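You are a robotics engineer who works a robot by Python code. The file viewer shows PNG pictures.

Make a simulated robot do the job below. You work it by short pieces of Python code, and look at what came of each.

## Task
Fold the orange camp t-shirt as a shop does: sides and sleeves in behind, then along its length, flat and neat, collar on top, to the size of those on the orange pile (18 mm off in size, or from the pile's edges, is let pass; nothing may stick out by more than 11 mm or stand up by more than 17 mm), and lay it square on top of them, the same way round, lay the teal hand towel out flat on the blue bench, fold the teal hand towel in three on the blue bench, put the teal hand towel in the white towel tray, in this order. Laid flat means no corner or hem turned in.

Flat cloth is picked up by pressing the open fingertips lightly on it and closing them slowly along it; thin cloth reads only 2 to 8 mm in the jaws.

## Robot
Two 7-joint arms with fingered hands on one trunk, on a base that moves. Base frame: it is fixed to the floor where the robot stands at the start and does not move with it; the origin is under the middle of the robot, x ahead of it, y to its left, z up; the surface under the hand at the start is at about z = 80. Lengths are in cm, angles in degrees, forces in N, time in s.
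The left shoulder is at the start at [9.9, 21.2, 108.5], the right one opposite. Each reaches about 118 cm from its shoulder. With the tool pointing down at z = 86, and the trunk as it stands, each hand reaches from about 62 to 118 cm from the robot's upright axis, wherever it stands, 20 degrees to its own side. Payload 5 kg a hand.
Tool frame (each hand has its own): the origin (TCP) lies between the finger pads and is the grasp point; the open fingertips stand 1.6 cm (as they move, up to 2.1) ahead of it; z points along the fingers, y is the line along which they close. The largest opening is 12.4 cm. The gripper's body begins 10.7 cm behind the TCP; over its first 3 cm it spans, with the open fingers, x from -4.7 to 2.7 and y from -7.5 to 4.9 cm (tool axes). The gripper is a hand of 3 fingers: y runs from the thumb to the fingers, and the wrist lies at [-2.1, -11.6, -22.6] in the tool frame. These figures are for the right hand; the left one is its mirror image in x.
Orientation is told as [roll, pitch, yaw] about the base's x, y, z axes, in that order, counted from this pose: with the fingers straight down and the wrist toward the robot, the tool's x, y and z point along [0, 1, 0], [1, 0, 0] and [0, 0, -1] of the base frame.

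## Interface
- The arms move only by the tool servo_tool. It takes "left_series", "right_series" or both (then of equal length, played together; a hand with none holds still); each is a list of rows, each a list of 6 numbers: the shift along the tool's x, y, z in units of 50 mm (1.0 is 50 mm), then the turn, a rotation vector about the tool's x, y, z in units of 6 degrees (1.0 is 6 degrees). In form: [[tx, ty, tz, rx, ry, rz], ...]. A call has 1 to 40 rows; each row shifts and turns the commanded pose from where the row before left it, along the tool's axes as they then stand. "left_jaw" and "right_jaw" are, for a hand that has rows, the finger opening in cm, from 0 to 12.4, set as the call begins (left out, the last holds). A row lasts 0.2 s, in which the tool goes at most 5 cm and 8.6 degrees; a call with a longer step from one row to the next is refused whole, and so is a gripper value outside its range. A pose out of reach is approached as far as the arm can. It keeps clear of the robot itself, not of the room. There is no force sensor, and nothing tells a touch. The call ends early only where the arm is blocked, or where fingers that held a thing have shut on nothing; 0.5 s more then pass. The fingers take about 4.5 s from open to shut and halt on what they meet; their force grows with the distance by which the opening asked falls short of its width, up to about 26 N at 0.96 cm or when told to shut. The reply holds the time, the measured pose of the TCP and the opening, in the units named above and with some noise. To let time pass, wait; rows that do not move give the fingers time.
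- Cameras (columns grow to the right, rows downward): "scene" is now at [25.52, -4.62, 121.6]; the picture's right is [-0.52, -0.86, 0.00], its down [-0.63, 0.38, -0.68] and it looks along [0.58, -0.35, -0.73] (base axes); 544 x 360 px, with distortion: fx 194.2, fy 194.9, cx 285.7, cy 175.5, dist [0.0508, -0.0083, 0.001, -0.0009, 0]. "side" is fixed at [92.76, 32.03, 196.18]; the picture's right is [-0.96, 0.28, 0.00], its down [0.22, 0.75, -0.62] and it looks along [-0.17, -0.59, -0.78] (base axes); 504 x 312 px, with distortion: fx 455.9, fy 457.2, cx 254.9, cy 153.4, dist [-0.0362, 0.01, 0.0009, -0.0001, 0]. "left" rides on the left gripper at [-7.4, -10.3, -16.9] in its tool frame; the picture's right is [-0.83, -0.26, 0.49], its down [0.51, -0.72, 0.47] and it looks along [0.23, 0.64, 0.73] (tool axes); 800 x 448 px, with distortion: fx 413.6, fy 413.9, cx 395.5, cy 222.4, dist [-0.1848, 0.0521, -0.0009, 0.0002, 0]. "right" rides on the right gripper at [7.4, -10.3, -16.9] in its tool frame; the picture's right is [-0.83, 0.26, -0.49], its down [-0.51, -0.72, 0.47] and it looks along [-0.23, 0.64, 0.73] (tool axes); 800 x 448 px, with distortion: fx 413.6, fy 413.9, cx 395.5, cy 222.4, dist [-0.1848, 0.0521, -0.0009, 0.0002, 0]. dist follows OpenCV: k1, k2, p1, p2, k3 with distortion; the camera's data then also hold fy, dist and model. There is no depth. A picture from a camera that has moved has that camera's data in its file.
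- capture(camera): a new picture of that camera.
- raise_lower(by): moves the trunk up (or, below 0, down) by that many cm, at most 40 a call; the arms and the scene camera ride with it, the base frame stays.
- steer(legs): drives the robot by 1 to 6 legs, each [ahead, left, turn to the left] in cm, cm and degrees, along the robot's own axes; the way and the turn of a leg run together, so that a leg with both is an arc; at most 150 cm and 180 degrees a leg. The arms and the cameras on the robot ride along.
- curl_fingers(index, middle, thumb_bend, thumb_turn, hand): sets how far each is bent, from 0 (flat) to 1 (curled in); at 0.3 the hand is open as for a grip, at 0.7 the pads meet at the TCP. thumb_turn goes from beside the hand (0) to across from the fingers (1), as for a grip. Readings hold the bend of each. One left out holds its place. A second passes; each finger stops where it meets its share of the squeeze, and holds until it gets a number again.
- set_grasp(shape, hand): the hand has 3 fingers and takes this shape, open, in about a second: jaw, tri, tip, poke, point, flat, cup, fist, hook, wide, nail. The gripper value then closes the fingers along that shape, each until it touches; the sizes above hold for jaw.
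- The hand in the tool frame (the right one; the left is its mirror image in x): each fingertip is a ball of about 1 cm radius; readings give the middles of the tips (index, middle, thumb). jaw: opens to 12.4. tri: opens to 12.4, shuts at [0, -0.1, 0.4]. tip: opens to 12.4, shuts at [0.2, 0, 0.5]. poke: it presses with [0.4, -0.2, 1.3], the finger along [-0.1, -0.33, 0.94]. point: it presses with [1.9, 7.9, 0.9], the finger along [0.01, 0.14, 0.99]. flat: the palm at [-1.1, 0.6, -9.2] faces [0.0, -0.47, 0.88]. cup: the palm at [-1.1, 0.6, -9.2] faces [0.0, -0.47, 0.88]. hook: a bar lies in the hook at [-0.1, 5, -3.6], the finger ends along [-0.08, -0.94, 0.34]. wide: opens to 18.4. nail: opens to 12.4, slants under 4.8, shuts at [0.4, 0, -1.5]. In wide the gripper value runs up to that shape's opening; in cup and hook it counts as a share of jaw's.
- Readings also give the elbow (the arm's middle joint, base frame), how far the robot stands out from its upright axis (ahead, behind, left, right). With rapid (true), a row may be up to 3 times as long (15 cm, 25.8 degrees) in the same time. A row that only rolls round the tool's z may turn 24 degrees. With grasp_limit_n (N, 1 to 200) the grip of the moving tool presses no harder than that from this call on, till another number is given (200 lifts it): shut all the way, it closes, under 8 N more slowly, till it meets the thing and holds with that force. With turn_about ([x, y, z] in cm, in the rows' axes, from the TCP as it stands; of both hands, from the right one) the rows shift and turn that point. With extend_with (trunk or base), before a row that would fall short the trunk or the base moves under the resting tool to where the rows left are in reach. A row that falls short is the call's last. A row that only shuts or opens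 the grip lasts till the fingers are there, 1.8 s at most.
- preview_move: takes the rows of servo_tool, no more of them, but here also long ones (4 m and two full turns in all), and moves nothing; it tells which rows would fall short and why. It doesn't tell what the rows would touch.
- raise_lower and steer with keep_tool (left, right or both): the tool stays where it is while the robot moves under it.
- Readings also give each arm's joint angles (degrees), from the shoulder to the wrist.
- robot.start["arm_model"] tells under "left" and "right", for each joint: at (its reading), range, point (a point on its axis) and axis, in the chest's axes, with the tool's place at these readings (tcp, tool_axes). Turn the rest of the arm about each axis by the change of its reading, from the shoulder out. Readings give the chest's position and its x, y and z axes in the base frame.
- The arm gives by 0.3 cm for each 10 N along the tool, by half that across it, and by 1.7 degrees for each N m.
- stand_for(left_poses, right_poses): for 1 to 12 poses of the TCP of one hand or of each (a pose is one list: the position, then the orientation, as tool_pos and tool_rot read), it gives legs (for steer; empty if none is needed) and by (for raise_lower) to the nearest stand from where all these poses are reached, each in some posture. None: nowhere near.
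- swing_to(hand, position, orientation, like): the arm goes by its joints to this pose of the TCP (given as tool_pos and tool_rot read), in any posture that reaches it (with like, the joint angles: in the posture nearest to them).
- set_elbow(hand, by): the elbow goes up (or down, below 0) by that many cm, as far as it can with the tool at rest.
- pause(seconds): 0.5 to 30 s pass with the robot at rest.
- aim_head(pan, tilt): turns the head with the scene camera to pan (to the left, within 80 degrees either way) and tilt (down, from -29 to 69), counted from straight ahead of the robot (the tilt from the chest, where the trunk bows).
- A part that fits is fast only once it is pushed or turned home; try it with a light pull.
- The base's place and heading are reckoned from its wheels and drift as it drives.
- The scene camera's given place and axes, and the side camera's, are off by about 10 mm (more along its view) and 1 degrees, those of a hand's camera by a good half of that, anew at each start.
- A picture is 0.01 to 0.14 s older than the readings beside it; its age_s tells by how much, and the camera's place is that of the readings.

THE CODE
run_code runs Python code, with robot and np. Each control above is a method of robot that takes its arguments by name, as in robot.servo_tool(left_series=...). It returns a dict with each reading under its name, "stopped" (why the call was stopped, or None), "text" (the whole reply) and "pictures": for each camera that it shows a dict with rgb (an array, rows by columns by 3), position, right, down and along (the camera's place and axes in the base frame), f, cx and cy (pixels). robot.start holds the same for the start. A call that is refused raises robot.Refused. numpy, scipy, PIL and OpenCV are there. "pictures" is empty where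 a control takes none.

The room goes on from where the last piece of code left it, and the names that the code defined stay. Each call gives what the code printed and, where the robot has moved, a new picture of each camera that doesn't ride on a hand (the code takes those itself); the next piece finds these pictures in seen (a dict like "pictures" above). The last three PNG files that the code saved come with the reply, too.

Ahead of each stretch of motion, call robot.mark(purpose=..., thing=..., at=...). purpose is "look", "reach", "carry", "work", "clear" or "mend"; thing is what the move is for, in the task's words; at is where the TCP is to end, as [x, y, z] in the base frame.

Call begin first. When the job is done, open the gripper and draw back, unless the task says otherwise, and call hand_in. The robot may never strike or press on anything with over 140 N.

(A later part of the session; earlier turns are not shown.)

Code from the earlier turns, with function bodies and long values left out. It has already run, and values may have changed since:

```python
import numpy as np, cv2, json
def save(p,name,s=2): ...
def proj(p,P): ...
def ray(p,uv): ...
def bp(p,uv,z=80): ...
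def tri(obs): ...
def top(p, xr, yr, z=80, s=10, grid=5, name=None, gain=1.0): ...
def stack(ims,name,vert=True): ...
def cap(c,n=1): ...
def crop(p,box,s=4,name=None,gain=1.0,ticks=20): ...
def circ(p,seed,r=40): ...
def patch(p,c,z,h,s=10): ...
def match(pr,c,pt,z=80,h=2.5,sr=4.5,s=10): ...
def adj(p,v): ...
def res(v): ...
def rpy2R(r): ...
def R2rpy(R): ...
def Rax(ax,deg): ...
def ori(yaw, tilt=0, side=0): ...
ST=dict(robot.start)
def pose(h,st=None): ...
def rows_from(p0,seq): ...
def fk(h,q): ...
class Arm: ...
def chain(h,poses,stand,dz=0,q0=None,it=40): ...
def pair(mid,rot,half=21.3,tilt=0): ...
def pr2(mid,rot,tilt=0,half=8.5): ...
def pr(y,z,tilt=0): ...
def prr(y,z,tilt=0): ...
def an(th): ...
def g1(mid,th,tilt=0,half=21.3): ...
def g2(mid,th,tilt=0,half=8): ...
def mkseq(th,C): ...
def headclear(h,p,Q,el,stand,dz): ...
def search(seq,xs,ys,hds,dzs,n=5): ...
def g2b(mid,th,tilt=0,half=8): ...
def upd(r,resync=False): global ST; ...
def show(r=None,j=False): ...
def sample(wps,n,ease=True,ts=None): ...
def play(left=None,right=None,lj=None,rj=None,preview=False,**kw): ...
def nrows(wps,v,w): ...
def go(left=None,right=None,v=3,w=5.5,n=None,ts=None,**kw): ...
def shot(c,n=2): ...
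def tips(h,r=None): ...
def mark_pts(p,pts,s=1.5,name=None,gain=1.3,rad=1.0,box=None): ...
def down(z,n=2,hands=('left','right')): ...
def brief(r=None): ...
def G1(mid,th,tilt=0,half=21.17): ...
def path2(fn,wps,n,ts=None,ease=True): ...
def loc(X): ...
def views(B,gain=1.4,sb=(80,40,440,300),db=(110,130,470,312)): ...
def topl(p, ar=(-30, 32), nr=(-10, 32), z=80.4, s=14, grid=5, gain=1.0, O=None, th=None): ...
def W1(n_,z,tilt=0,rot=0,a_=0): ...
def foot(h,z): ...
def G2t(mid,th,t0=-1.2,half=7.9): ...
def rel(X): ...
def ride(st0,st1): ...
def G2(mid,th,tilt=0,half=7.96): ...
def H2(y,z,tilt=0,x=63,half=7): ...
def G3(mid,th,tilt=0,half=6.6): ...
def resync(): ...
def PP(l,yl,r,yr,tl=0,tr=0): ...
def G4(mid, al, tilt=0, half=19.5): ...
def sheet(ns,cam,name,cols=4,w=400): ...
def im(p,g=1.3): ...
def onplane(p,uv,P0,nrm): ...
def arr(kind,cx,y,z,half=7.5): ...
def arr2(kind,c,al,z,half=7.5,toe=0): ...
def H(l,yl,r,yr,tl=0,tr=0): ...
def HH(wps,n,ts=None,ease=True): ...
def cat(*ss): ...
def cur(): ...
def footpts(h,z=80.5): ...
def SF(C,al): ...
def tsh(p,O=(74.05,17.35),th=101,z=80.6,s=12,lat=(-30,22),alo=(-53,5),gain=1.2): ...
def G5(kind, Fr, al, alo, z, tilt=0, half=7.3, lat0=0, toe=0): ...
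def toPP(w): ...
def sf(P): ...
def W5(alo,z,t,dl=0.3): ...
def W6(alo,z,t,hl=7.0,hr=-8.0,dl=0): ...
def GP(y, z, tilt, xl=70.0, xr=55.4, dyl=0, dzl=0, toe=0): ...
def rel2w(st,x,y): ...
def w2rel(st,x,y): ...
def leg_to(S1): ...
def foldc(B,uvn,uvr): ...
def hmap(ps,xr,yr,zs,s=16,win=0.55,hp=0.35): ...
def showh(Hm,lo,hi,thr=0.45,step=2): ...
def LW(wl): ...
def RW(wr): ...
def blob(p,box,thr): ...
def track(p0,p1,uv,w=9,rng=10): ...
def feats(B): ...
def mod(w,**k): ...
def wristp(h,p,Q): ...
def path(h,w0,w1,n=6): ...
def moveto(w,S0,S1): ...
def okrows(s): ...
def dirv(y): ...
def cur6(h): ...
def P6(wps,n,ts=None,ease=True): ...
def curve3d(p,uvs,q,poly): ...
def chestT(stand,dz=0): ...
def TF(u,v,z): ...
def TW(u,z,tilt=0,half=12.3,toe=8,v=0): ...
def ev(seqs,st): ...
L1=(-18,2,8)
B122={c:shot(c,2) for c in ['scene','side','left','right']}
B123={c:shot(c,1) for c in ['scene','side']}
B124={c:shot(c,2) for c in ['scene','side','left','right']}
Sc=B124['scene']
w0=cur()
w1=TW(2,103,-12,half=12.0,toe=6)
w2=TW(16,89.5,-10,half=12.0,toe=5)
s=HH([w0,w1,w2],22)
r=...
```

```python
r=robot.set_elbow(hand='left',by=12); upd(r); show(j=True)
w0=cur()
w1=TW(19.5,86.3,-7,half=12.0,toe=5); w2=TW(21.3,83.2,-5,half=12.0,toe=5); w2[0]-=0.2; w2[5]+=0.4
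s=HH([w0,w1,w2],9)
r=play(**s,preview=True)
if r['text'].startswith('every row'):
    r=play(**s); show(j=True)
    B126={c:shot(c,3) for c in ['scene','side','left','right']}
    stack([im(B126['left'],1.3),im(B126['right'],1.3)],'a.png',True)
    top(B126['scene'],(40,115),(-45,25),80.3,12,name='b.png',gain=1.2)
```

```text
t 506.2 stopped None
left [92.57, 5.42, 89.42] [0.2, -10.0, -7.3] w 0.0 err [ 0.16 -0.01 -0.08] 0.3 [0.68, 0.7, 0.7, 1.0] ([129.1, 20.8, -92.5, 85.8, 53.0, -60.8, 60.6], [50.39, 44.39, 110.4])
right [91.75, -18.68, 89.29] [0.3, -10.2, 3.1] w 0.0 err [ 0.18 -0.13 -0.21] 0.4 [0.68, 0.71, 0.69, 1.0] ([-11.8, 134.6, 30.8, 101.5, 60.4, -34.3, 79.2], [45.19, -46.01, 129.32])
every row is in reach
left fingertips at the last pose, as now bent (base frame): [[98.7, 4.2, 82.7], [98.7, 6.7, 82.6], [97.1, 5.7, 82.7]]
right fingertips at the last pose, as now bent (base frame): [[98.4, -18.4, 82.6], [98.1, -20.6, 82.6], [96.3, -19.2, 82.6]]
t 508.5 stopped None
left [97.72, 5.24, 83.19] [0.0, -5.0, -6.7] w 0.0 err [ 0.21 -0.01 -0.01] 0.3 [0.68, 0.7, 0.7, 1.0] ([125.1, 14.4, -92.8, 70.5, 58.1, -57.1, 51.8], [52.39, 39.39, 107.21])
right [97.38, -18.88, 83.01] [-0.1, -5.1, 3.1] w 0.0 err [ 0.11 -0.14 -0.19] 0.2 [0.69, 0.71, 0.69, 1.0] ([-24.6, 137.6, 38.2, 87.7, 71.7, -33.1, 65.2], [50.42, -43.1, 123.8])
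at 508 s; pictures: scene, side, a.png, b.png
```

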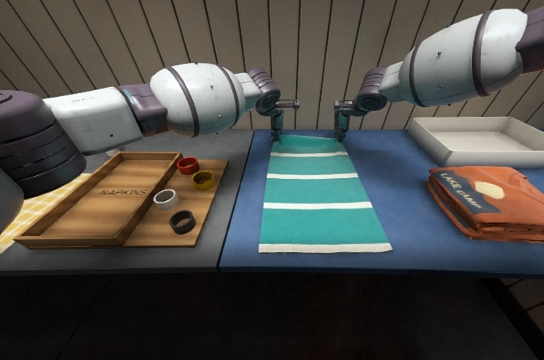

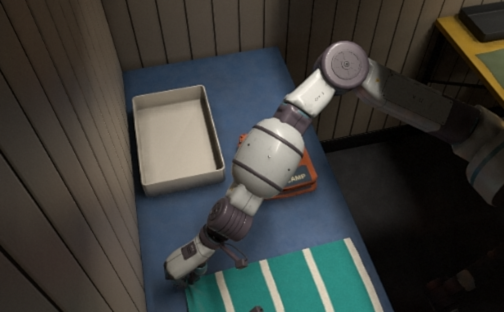

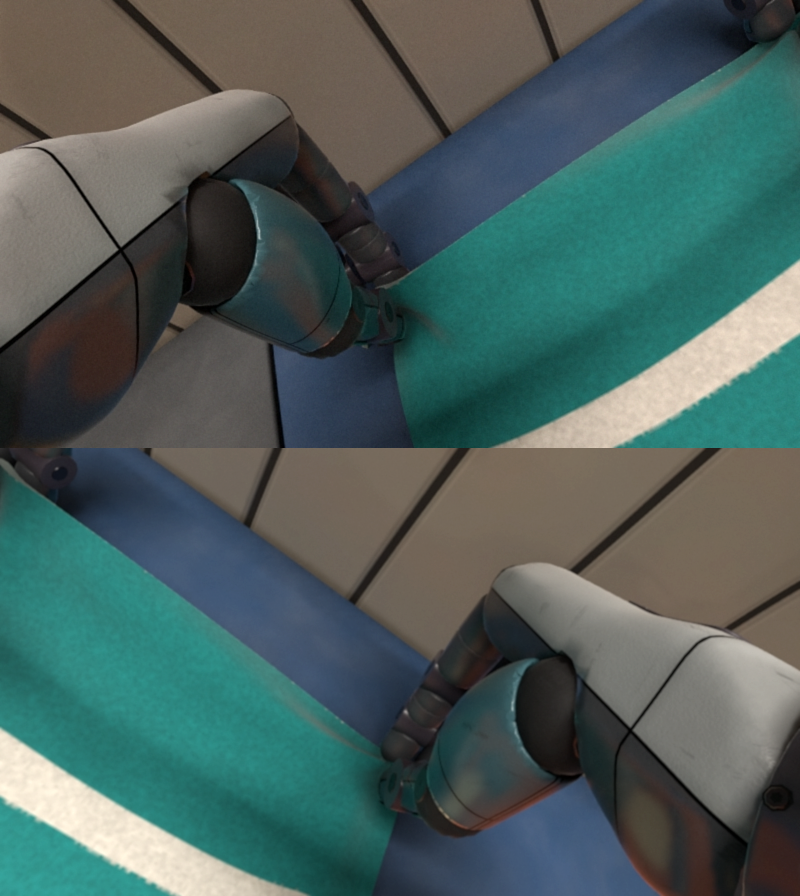

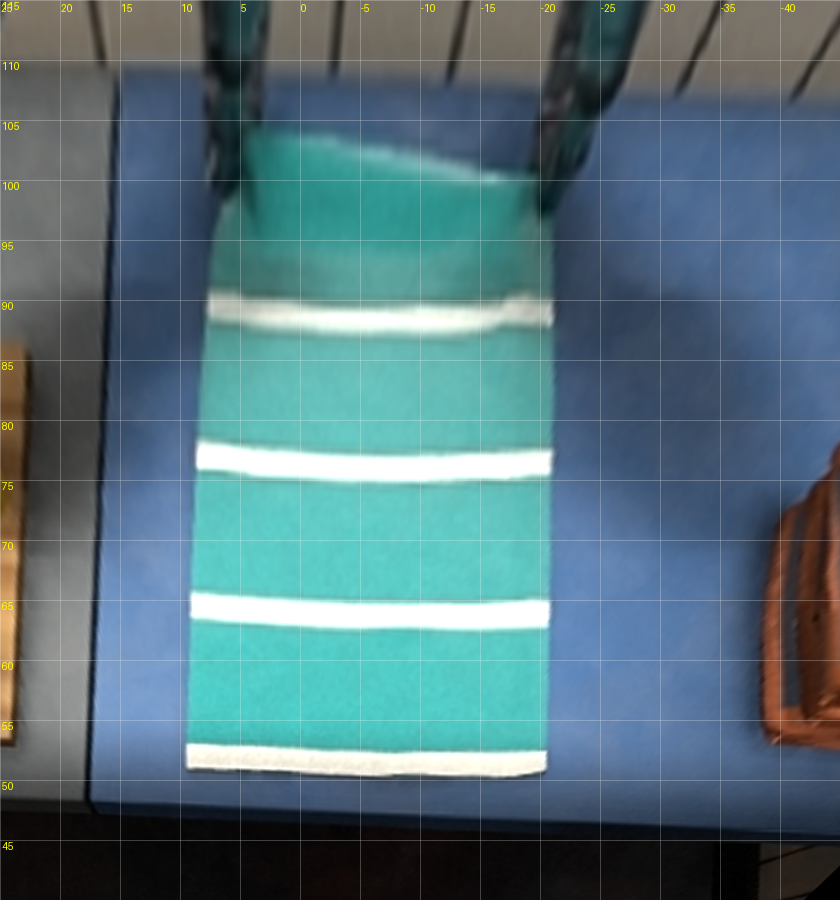

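```python
w0=cur()
w1=mod(w0,lx=w0[0]+1.3,rx=w0[5]+1.3,lz=83.4,rz=83.3)
w2=mod(w1,lx=w1[0]+0.3,rx=w1[5]+0.3,lz=88,rz=88)
w3=TW(19.5,94,-6,half=12.3,toe=0)
robot.mark(purpose='clear',thing='teal hand towel',at=[float(v) for v in w3[5:8]])
s=cat(HH([w0,w1],7,ease=False),HH([w1,w2,w3],8))
r=play(**s,lj=3.6,rj=3.6); show(j=True)
r=robot.pause(seconds=2); upd(r)
B127={c:shot(c,4) for c in ['scene','side','left','right']}
stack([im(B127['left'],1.3),im(B127['right'],1.3)],'a.png',True)
top(B127['scene'],(40,115),(-45,25),80.3,12,name='b.png',gain=1.2)
stack([top(B127['left'],(84,112),(-26,14),80.4,13,gain=1.3),top(B127['right'],(84,112),(-26,14),80.4,13,gain=1.3)],'c.png',False)
```

```text
t 512.5 stopped None
left [96.18, 5.53, 93.99] [-0.1, -5.7, -1.8] w 3.81 err [ 0.26 -0.08 -0.01] 0.4 [0.58, 0.58, 0.57, 1.0] ([131.8, 15.4, -90.4, 74.4, 60.6, -65.6, 56.1], [51.9, 40.09, 113.11])
right [95.27, -19.11, 93.83] [0.0, -5.8, -2.0] w 3.6 err [ 0.21 -0.14 -0.17] 0.2 [0.58, 0.58, 0.59, 1.0] ([-16.8, 134.5, 42.5, 92.3, 75.2, -44.7, 64.5], [46.81, -45.51, 127.6])
at 515 s; pictures: scene, side, a.png, b.png, c.png
```

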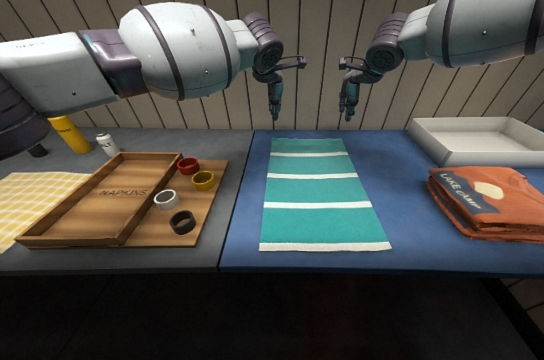

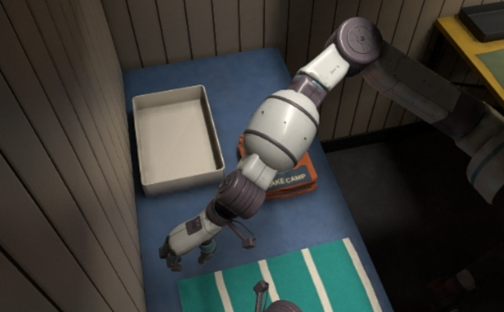

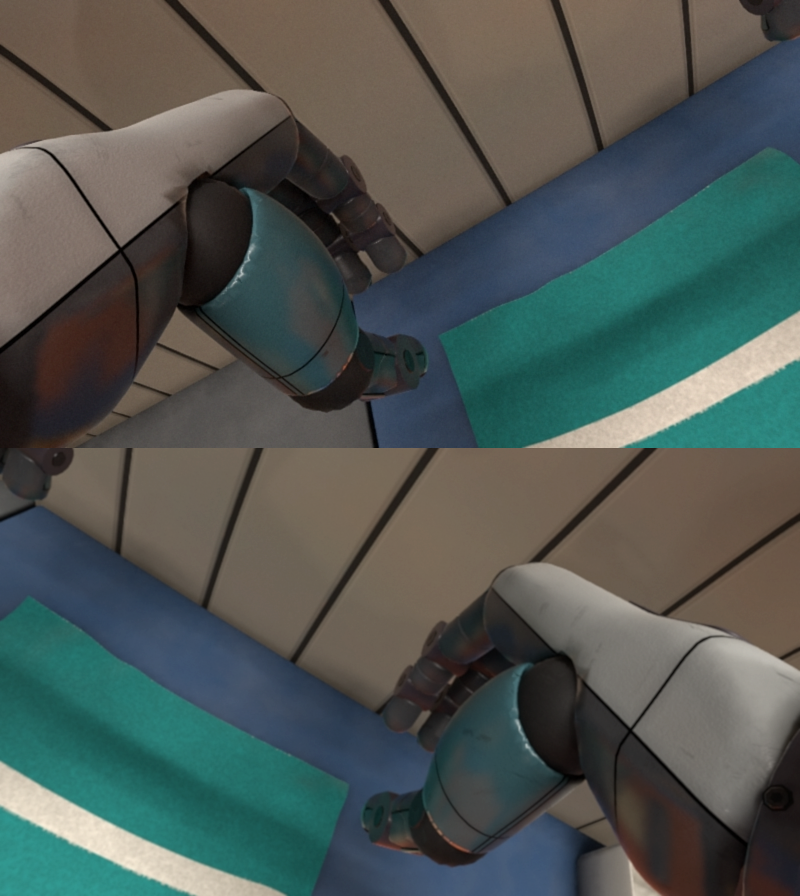

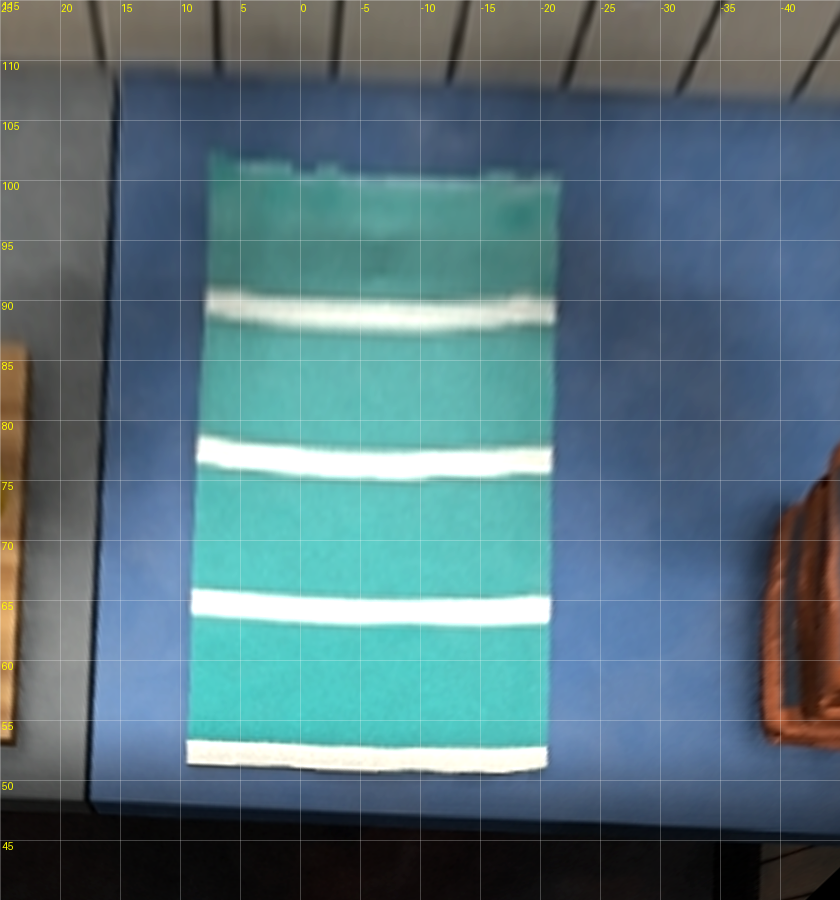

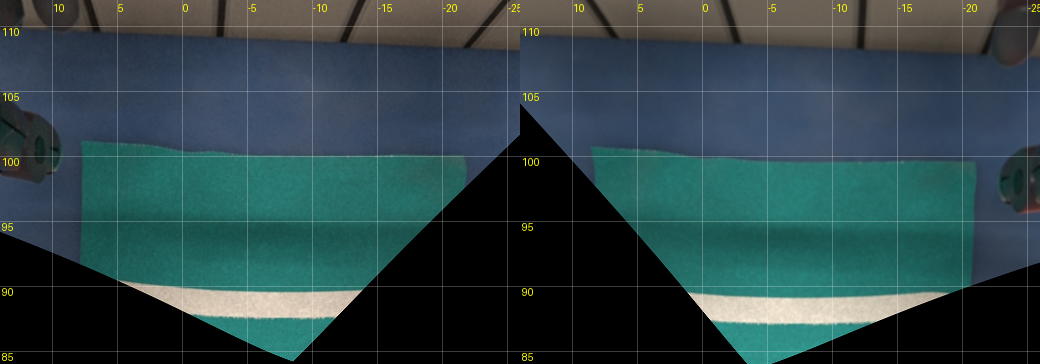

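```python
AX=-1.4; dA=dirv(AX)
w0=cur()
wa=[98.9,5.1,85.0,AX,-1.2, 97.4,-18.2,85.0,AX,-1.2]
wd=mod(wa,lz=81.75,rz=81.85)
s=cat(HH([w0,wa],6),HH([wa,wd],4))
r=play(**s,preview=True)
if r['text'].startswith('every row'):
    robot.mark(purpose='reach',thing='teal hand towel',at=[97.4,-18.2,81.85])
    r=play(**s); show(j=True); print(tips('left').round(2),tips('right').round(2))
    B128={c:shot(c,2) for c in ['left','right']}
    w1=mod(wd,lx=wd[0]-1.8,rx=wd[5]-1.75,lz=81.85,rz=81.9)
    s=cat(HH([wd,w1],8,ease=False),HH([w1,w1],2,ts=[0,1]))
    r=play(**s,lj=0,rj=0); show(); print(tips('left').round(2),tips('right').round(2))
    robot.mark(purpose='work',thing='teal hand towel',at=[71.0,-17.6,83.5])
    w2=mod(w1,lx=w1[0]-1.0,rx=w1[5]-1.0,lz=86.5,rz=86.5)
    r=play(**HH([w1,w2],5)); show()
    B129={c:shot(c,3) for c in ['scene','side','left','right']}
    stack([im(B129['left'],1.4),im(B129['right'],1.4)],'a.png',True)
    crop(B129['scene'],(240,90,400,260),5,'b.png',1.2)
    stack([crop(B128['left'],(300,180,560,448),2,None,1.6),crop(B128['right'],(240,180,500,448),2,None,1.6)],'c.png',False)
```

```text
every row is in reach
left fingertips at the last pose, as now bent (base frame): [[101.9, 4.0, 81.3], [102.0, 6.5, 81.3], [96.3, 5.0, 81.3]]
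right fingertips at the last pose, as now bent (base frame): [[100.4, -17.5, 81.2], [100.4, -20.0, 81.2], [94.7, -18.3, 81.2]]
t 517.0 stopped None
left [99.07, 4.95, 81.98] [0.0, -1.2, -1.5] w 3.81 err [ 0.17 -0.15  0.23] 0.1 [0.58, 0.58, 0.57, 1.0] ([124.9, 10.1, -93.3, 63.0, 61.1, -60.0, 52.2], [53.43, 36.0, 106.99])
right [97.52, -18.27, 82.05] [0.0, -1.2, -1.1] w 3.6 err [ 0.12 -0.07  0.2 ] 0.3 [0.58, 0.58, 0.59, 1.0] ([-28.9, 137.8, 44.4, 84.6, 75.5, -40.1, 62.9], [51.51, -42.61, 121.59])
[[101.89   3.92  81.55]
 [101.93   6.45  81.54]
 [ 96.15   5.08  81.66]] [[100.4  -17.39  81.55]
 [100.34 -19.94  81.63]
 [ 94.79 -18.29  81.67]]
t 519.5 stopped None
left [97.25, 5.0, 82.02] [-0.1, -1.2, -1.5] w 0.0 err [ 0.15 -0.1   0.17] 0.1 [0.71, 0.71, 0.7, 1.0] 
right [95.8, -18.31, 82.1] [0.1, -1.3, -1.2] w 0.0 err [ 0.15 -0.11  0.2 ] 0.2 [0.68, 0.71, 0.7, 1.0] 
[[97.18  3.89 81.6 ]
 [97.74  6.67 81.4 ]
 [96.22  5.01 81.48]] [[ 96.54 -17.63  81.51]
 [ 96.18 -19.93  81.77]
 [ 94.52 -18.22  81.65]]
t 521.3 stopped None
left [96.38, 4.96, 86.46] [0.0, -1.2, -1.5] w 0.0 err [ 0.28 -0.14 -0.04] 0.1 [0.71, 0.71, 0.7, 1.0] 
right [94.83, -18.34, 86.42] [0.0, -1.2, -1.2] w 0.0 err [ 0.18 -0.14 -0.08] 0.2 [0.68, 0.71, 0.7, 1.0]
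at 521 s; pictures: scene, side, a.png, b.png, c.png
```

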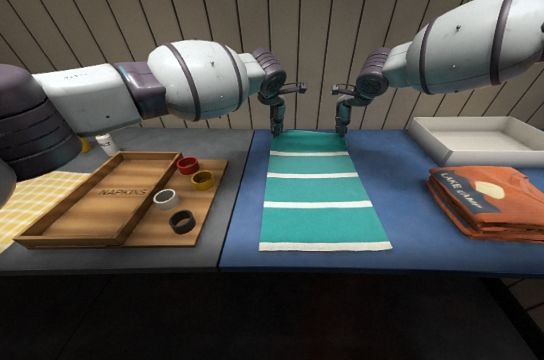

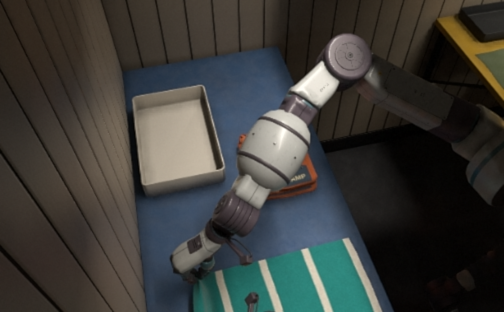

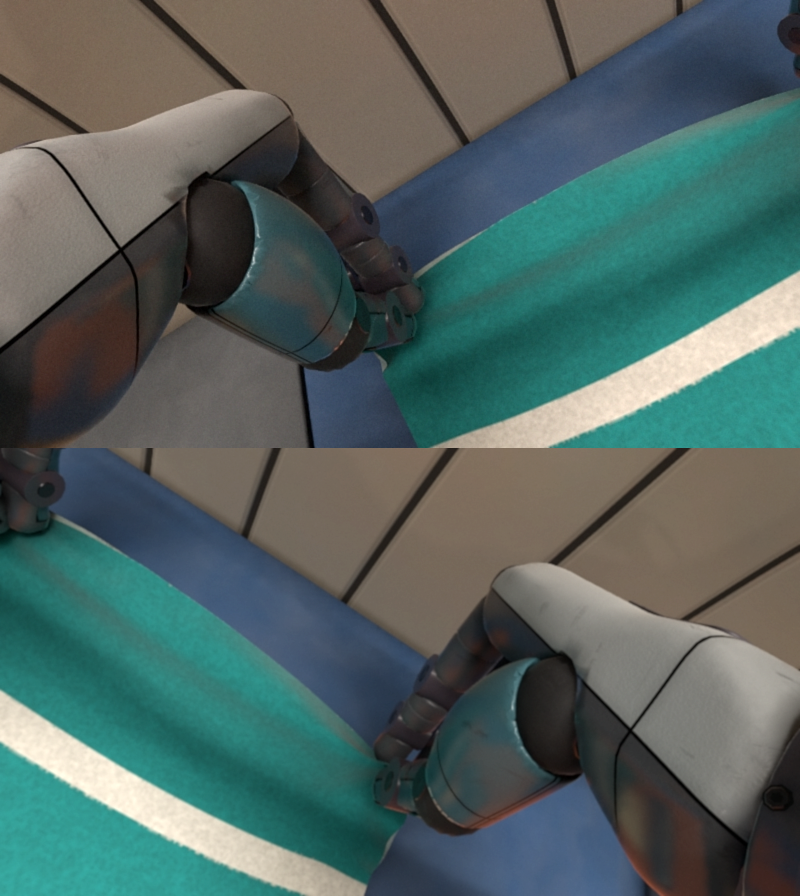

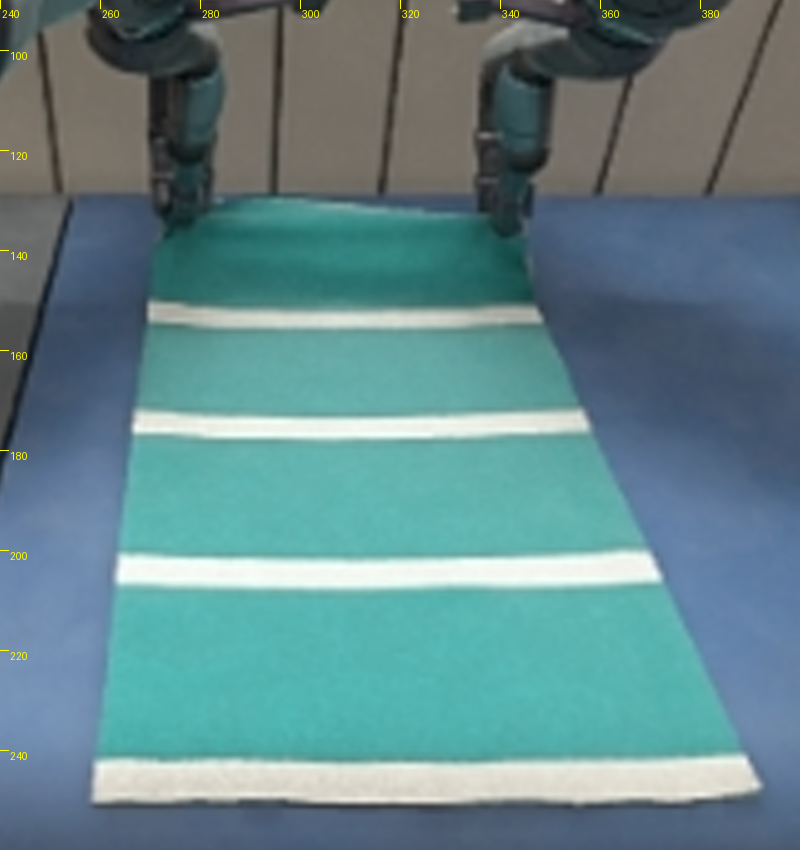

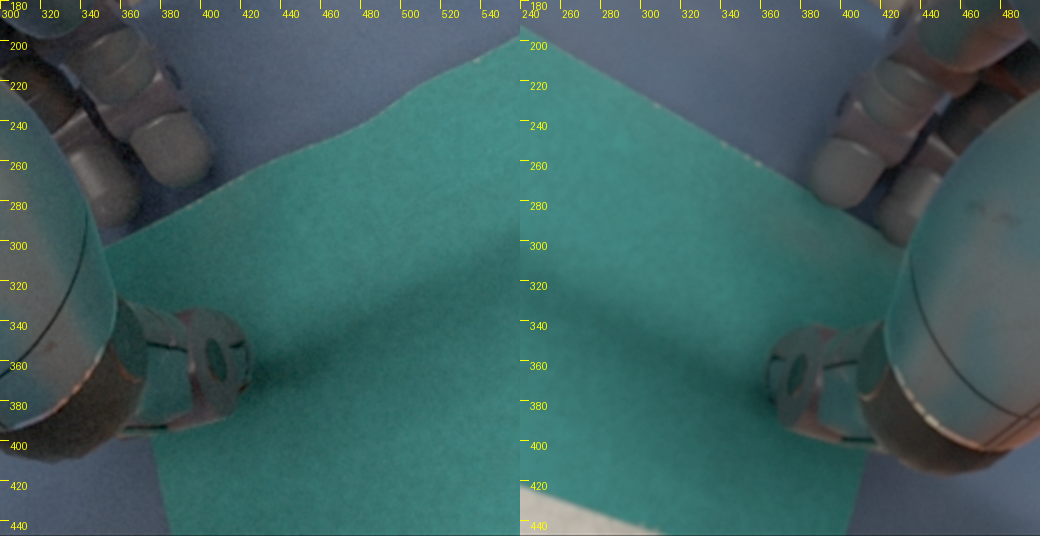

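```python
stack([crop(B129['right'],(0,20,110,130),5,None,1.9),crop(B129['left'],(345,250,455,380),4.3,None,1.9)],'a.png',False)
stack([crop(B129['right'],(340,270,450,400),4.3,None,1.9),crop(B129['left'],(690,30,800,140),5,None,1.9)],'b.png',False)
```

```text
at 521 s; pictures: a.png, b.png
```

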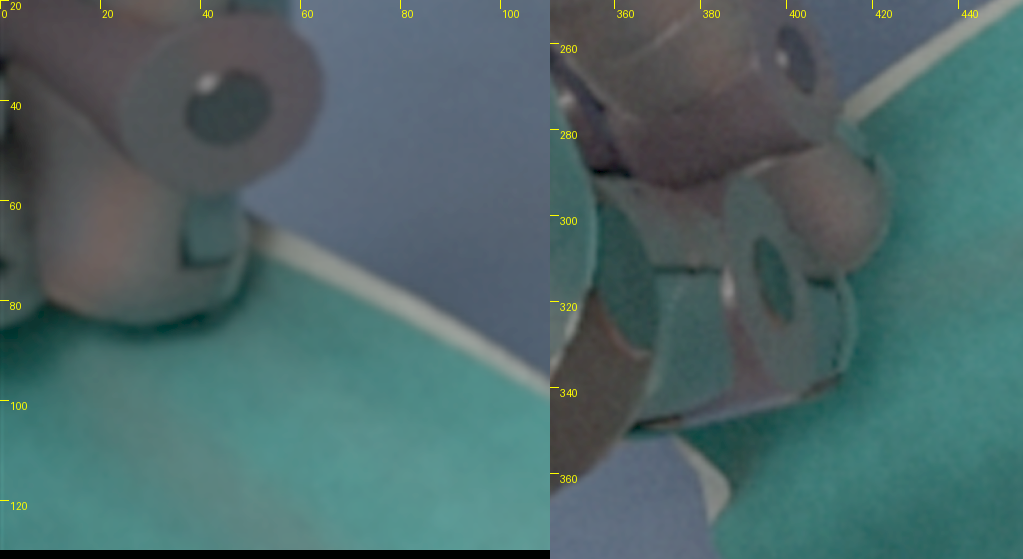

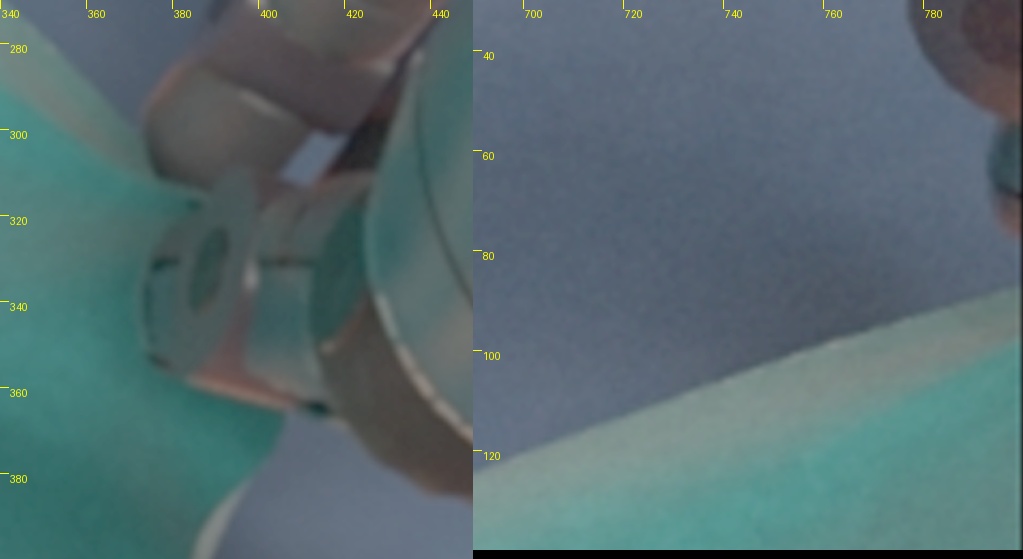

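```python
w0=cur()
def FW(xl,xr,z,t): return [xl,5.1+(97-xl)*0.030,z,AX,t, xr,-18.2+(96-xr)*0.018,z,AX,t]
W=[w0,FW(92,90.7,91.5,-4),FW(84.5,83.5,93.5,-9),FW(77,76.3,90.5,-14),FW(73.5,73.0,86.5,-17)]
s=HH(W,20); print(okrows(s))
r=play(**s,preview=True)
if r['text'].startswith('every row'):
    r=play(**s); show(j=True)
    B130={c:shot(c,3) for c in ['scene','side','left','right']}
    stack([im(B130['left'],1.2),im(B130['right'],1.2)],'a.png',True)
    top(B130['scene'],(44,100),(-30,20),80.6,15,name='b.png',gain=1.1)
    crop(B130['side'],(200,200,420,312),4.5,'c.png',1.2)
```

```text
0.3674077677702172
every row is in reach
left fingertips at the last pose, as now bent (base frame): [[73.9, 4.6, 86.1], [74.4, 7.3, 86.0], [72.9, 5.6, 85.8]]
right fingertips at the last pose, as now bent (base frame): [[74.0, -17.3, 86.0], [73.6, -19.6, 86.1], [72.1, -18.1, 85.6]]
t 525.7 stopped None
left [73.82, 5.65, 86.56] [0.0, -17.0, -1.5] w 0.0 err [ 0.32 -0.15  0.06] 0.1 [0.71, 0.71, 0.7, 1.0] ([128.4, 30.2, -97.3, 120.4, 34.0, -78.7, 89.6], [46.59, 51.19, 109.7])
right [73.14, -17.94, 86.4] [0.1, -17.0, -1.4] w 0.0 err [ 0.14 -0.15 -0.1 ] 0.1 [0.68, 0.71, 0.7, 1.0] ([-14.3, 114.7, 38.7, 133.8, 32.1, -62.4, 97.1], [37.4, -57.0, 120.3])
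at 526 s; pictures: scene, side, a.png, b.png, c.png
```

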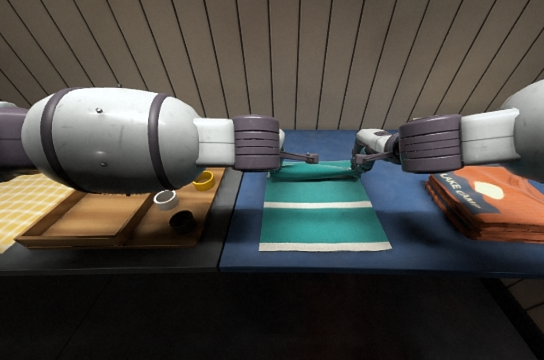

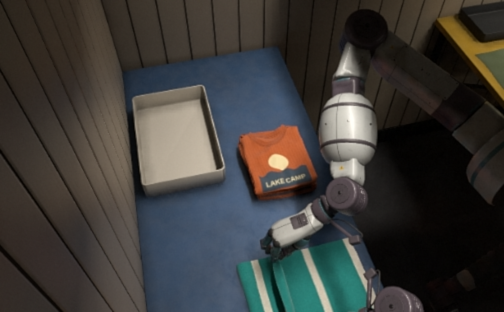

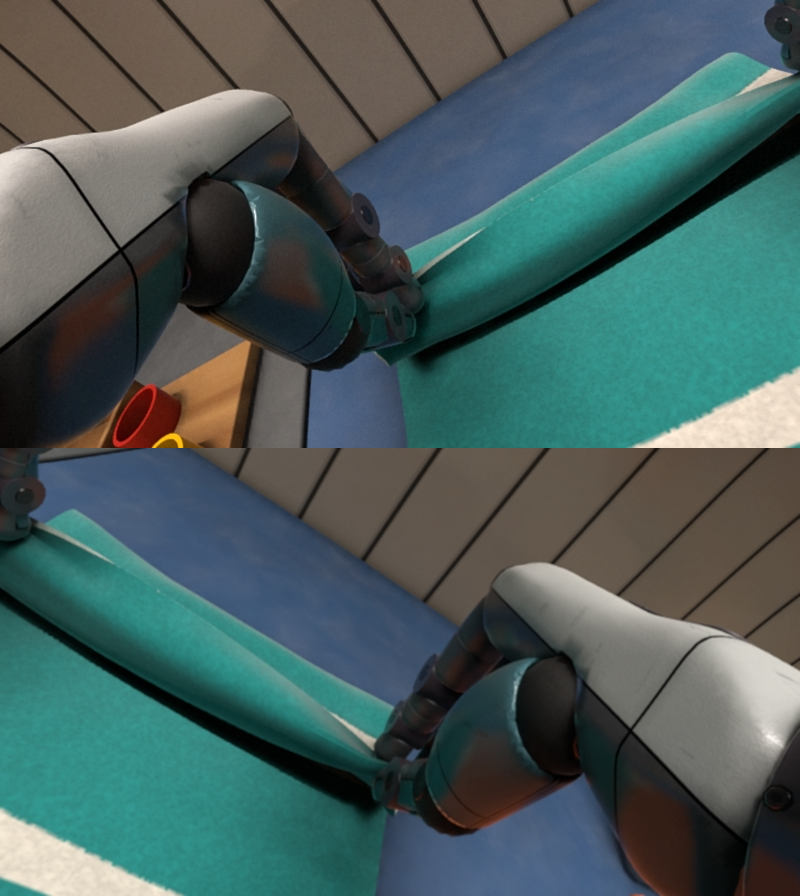

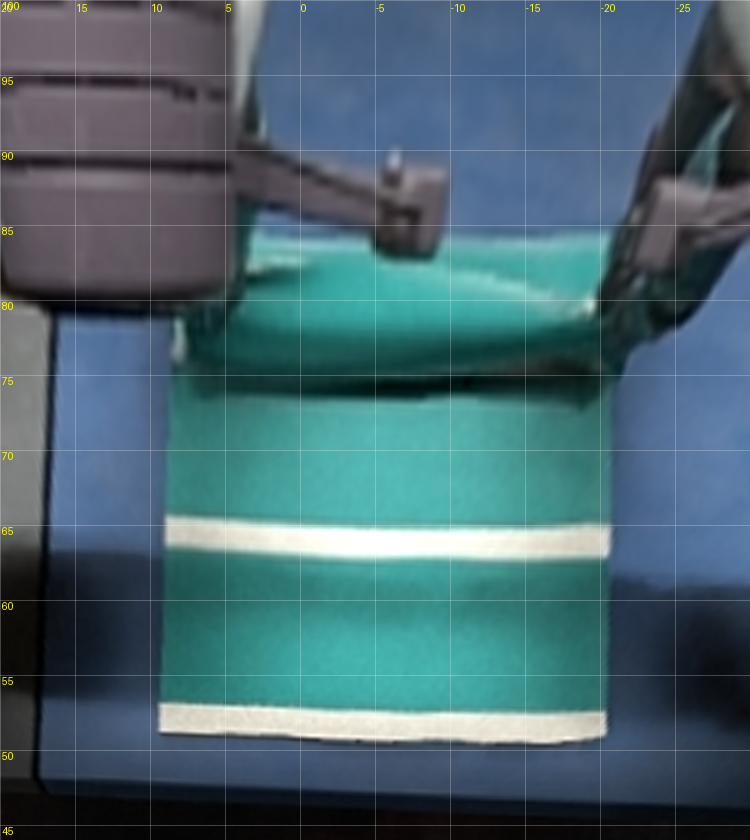

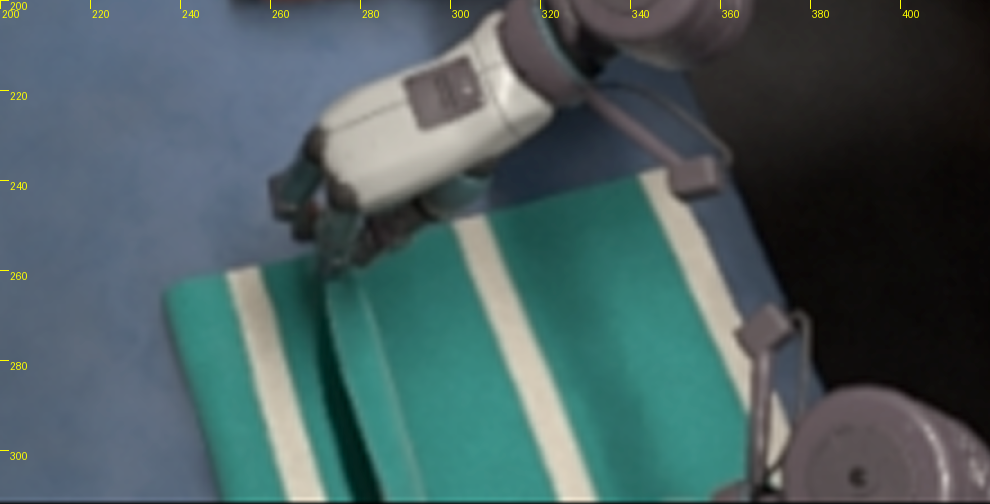

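```python
Sd=B130['side']
print('fold',bp(Sd,(236.5,266),81.2).round(1),bp(Sd,(246,300),81.2).round(1),'stripe',bp(Sd,(251,263),81.3).round(1),bp(Sd,(258,261),81.2).round(1),'stripe2',bp(Sd,(301,250),80.4).round(1),bp(Sd,(308,248),80.4).round(1),'end',bp(Sd,(348,238),80.4).round(1))
stack([top(B127['side'],(46,104),(-26,2),80.4,12,gain=1.2),top(Sd,(46,104),(-26,2),81.0,12,gain=1.2)],'a.png',False)
print(tri([(B130['left'],(728,53)),(B130['side'],(238,264))]),tri([(B130['right'],(72,62)),(B130['scene'],(271,164))]))
print(bp(B130['right'],(72,62),82).round(1),bp(B130['left'],(728,53),82).round(1))
```

```text
fold [[ 83.5 -20.2  81.2]] [[ 83.6 -10.4  81.2]] stripe [[ 79.5 -19.9  81.3]] [[ 77.5 -19.9  81.2]] stripe2 [[ 65.  -20.   80.4]] [[ 62.9 -20.   80.4]] end [[ 51.  -19.7  80.4]]
(array([ 82.87693226, -20.75714511,  81.68976921]), [0.35, 0.35]) (array([80.54525427,  7.13585705, 82.88600313]), [0.45, 0.45])
[[82.5  8.4 82. ]] [[ 82.5 -20.9  82. ]]
at 526 s; pictures: a.png
```

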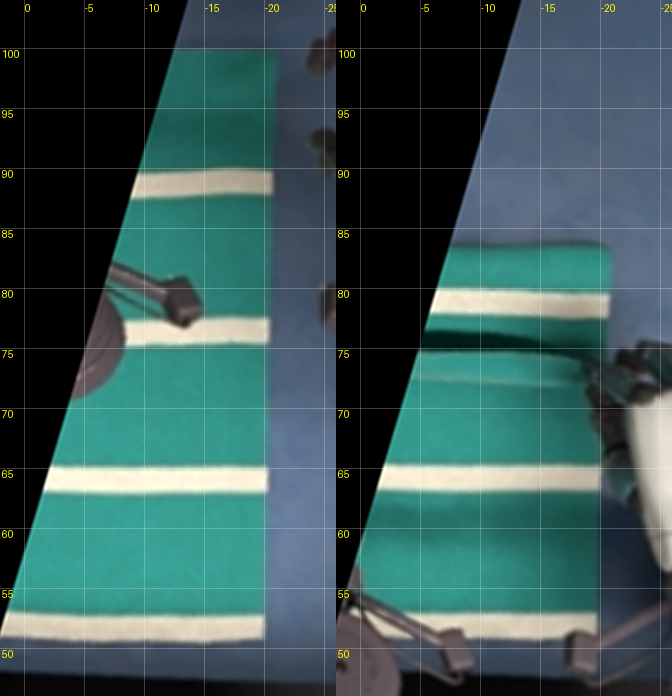

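```python
w0=cur()
w1=FW(71.7,71.1,83.7,-22)
s=HH([w0,w1],5)
r=play(**s,preview=True)
if r['text'].startswith('every row'):
    r=play(**s); show()
    B131={c:shot(c,2) for c in ['side','left','right']}
    robot.mark(purpose='clear',thing='teal hand towel',at=[63.0,-17.6,90.0])
    w2=FW(70.0,69.4,83.8,-10); w3=FW(64.5,64.0,83.9,-8); w4=FW(63.0,62.5,90,-4)
    s=cat(HH([w1,w2],7,ease=False),HH([w2,w3,w4],10))
    r=play(**s,preview=True)
    if r['text'].startswith('every row'):
        r=play(**s,lj=3.6,rj=3.6); show(j=True)
    B132={c:shot(c,3) for c in ['scene','side','left','right']}
    stack([im(B132['left'],1.2),im(B132['right'],1.2)],'a.png',True)
    stack([top(B131['side'],(46,94),(-26,2),81.0,12,gain=1.2),top(B132['side'],(46,94),(-26,2),81.0,12,gain=1.2)],'b.png',False)
    stack([top(B132['left'],(50,90),(-26,14),80.8,13,gain=1.2),top(B132['right'],(50,90),(-26,14),80.8,13,gain=1.2)],'c.png',False)
```

```text
every row is in reach
left fingertips at the last pose, as now bent (base frame): [[72.1, 4.7, 83.3], [72.6, 7.3, 83.3], [71.3, 5.7, 83.0]]
right fingertips at the last pose, as now bent (base frame): [[72.2, -17.3, 83.3], [71.7, -19.6, 83.3], [70.3, -18.0, 82.7]]
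t 527.9 stopped None
left [71.95, 5.6, 83.63] [0.3, -22.1, -1.6] w 0.0 err [ 0.25 -0.26 -0.07] 0.3 [0.71, 0.71, 0.7, 1.0] 
right [71.3, -17.93, 83.57] [0.2, -21.8, -1.5] w 0.0 err [ 0.2  -0.18 -0.13] 0.3 [0.69, 0.72, 0.7, 1.0] 
every row is in reach
left fingertips at the last pose, as now bent (base frame): [[63.3, 4.9, 89.6], [63.9, 7.6, 89.4], [62.4, 5.9, 89.5]]
right fingertips at the last pose, as now bent (base frame): [[63.3, -16.8, 89.3], [62.9, -19.4, 89.5], [61.5, -17.8, 89.4]]
t 531.9 stopped None
left [63.24, 5.89, 90.0] [-0.2, -4.2, -1.5] w 3.71 err [ 0.24 -0.23  0.  ] 0.3 [0.58, 0.59, 0.58, 1.0] ([132.9, 32.1, -92.1, 129.0, 54.0, -86.1, 89.6], [45.49, 52.52, 113.09])
right [62.63, -17.82, 89.9] [0.1, -4.0, -1.2] w 3.39 err [ 0.13 -0.22 -0.1 ] 0.2 [0.58, 0.58, 0.59, 1.0] ([-1.7, 109.7, 38.1, 142.0, 56.3, -68.7, 85.6], [32.41, -59.5, 121.01])
at 532 s; pictures: scene, side, a.png, b.png, c.png
```

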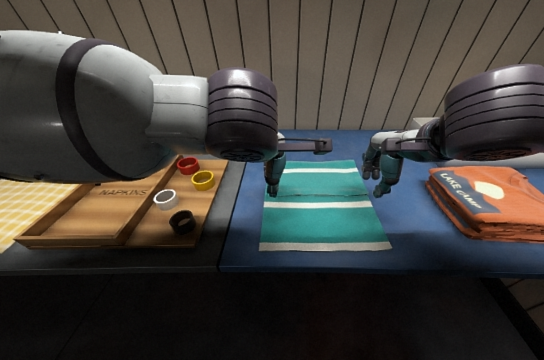

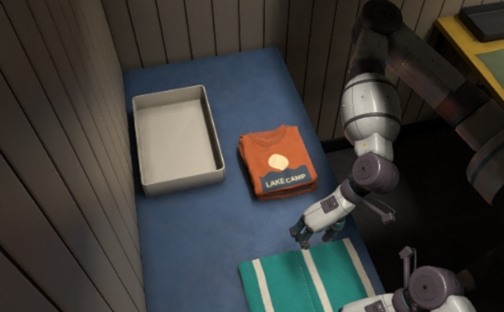

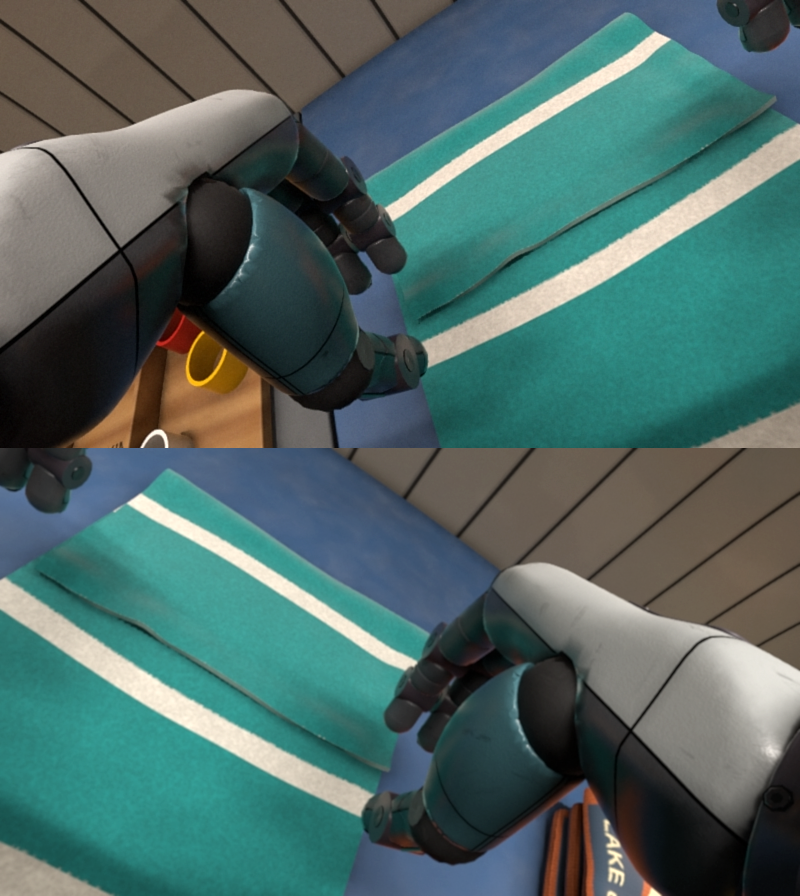

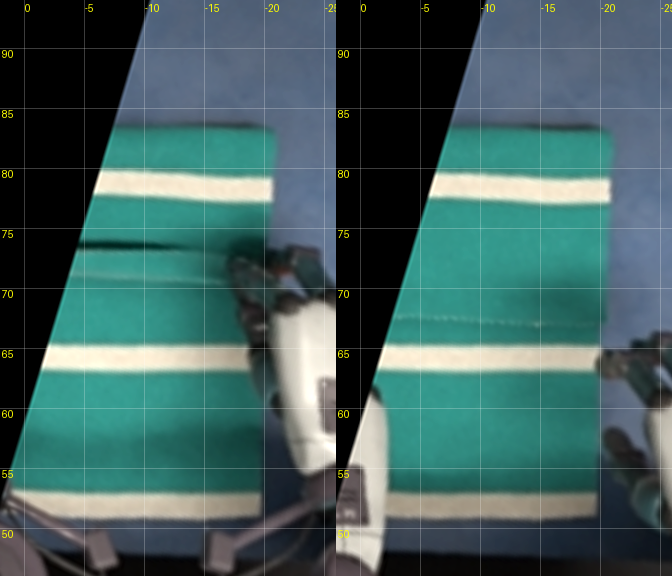

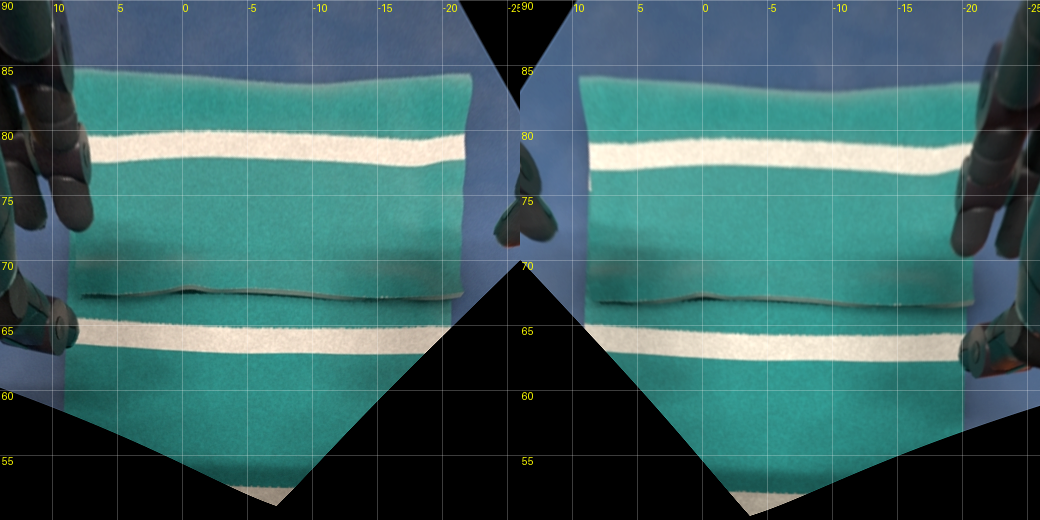

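```python
def F2(x,z,t,dl=0.4,yl=6.7,yr=-17.7): return [x+dl,yl-(x-53)*0.028,z,AX,t, x,yr-(x-53)*0.02,z,AX,t]
seqs=[(F2(52.8,82,0),0),(F2(59.3,91,5),0),(F2(66.3,93,10),0),(F2(76,87,18),0),(F2(78,84,22),0),(F2(85,84,8),0),(F2(81,82,0),0),(F2(76,104,-5),0)]
for st in [(-9,2,8),(-11,2,8),(-13,2,8),(-11,0,4),(-13,2,4)]: print(st,ev(seqs,st))
```

```text
(-9, 2, 8) [[15, 28, 29, 31, 31, 35, 40, 30], [3, 15, 25, 17, 14, 13, 18, 23]]
(-11, 2, 8) [[18, 29, 30, 32, 32, 32, 39, 31], [6, 18, 24, 16, 13, 12, 16, 22]]
(-13, 2, 8) [[21, 29, 30, 32, 32, 30, 37, 32], [9, 21, 23, 14, 11, 10, 15, 20]]
(-11, 0, 4) [[15, 28, 29, 31, 31, 39, 41, 30], [8, 20, 18, 9, 6, 5, 10, 15]]
(-13, 2, 4) [[19, 29, 29, 32, 31, 36, 41, 31], [10, 23, 18, 9, 6, 5, 10, 15]]
at 532 s; pictures: none, as the robot has not moved
```

```python
robot.mark(purpose='reach',thing='teal hand towel',at=[52.8,-17.7,81.85])
r=robot.steer(legs=[leg_to((-11.5,2,8.2))]); upd(r); resync(); print(r['stopped'],ST['robot x, y, heading'],np.round(cur(),1))
B133={c:shot(c,4) for c in ['scene','side','left','right']}
stack([im(B133['left'],1.3),im(B133['right'],1.3)],'a.png',True)
stack([top(B133['left'],(42,86),(-26,14),80.4,13,gain=1.3),top(B133['right'],(42,86),(-26,14),80.4,13,gain=1.3)],'c.png',False)
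```

```text
None [-10.9, 2.07, 8.1] [ 52.3   5.9  89.8  -1.5  -4.1  51.6 -17.9  89.9  -1.3  -3.9]
at 534 s; pictures: scene, side, a.png, c.png
```

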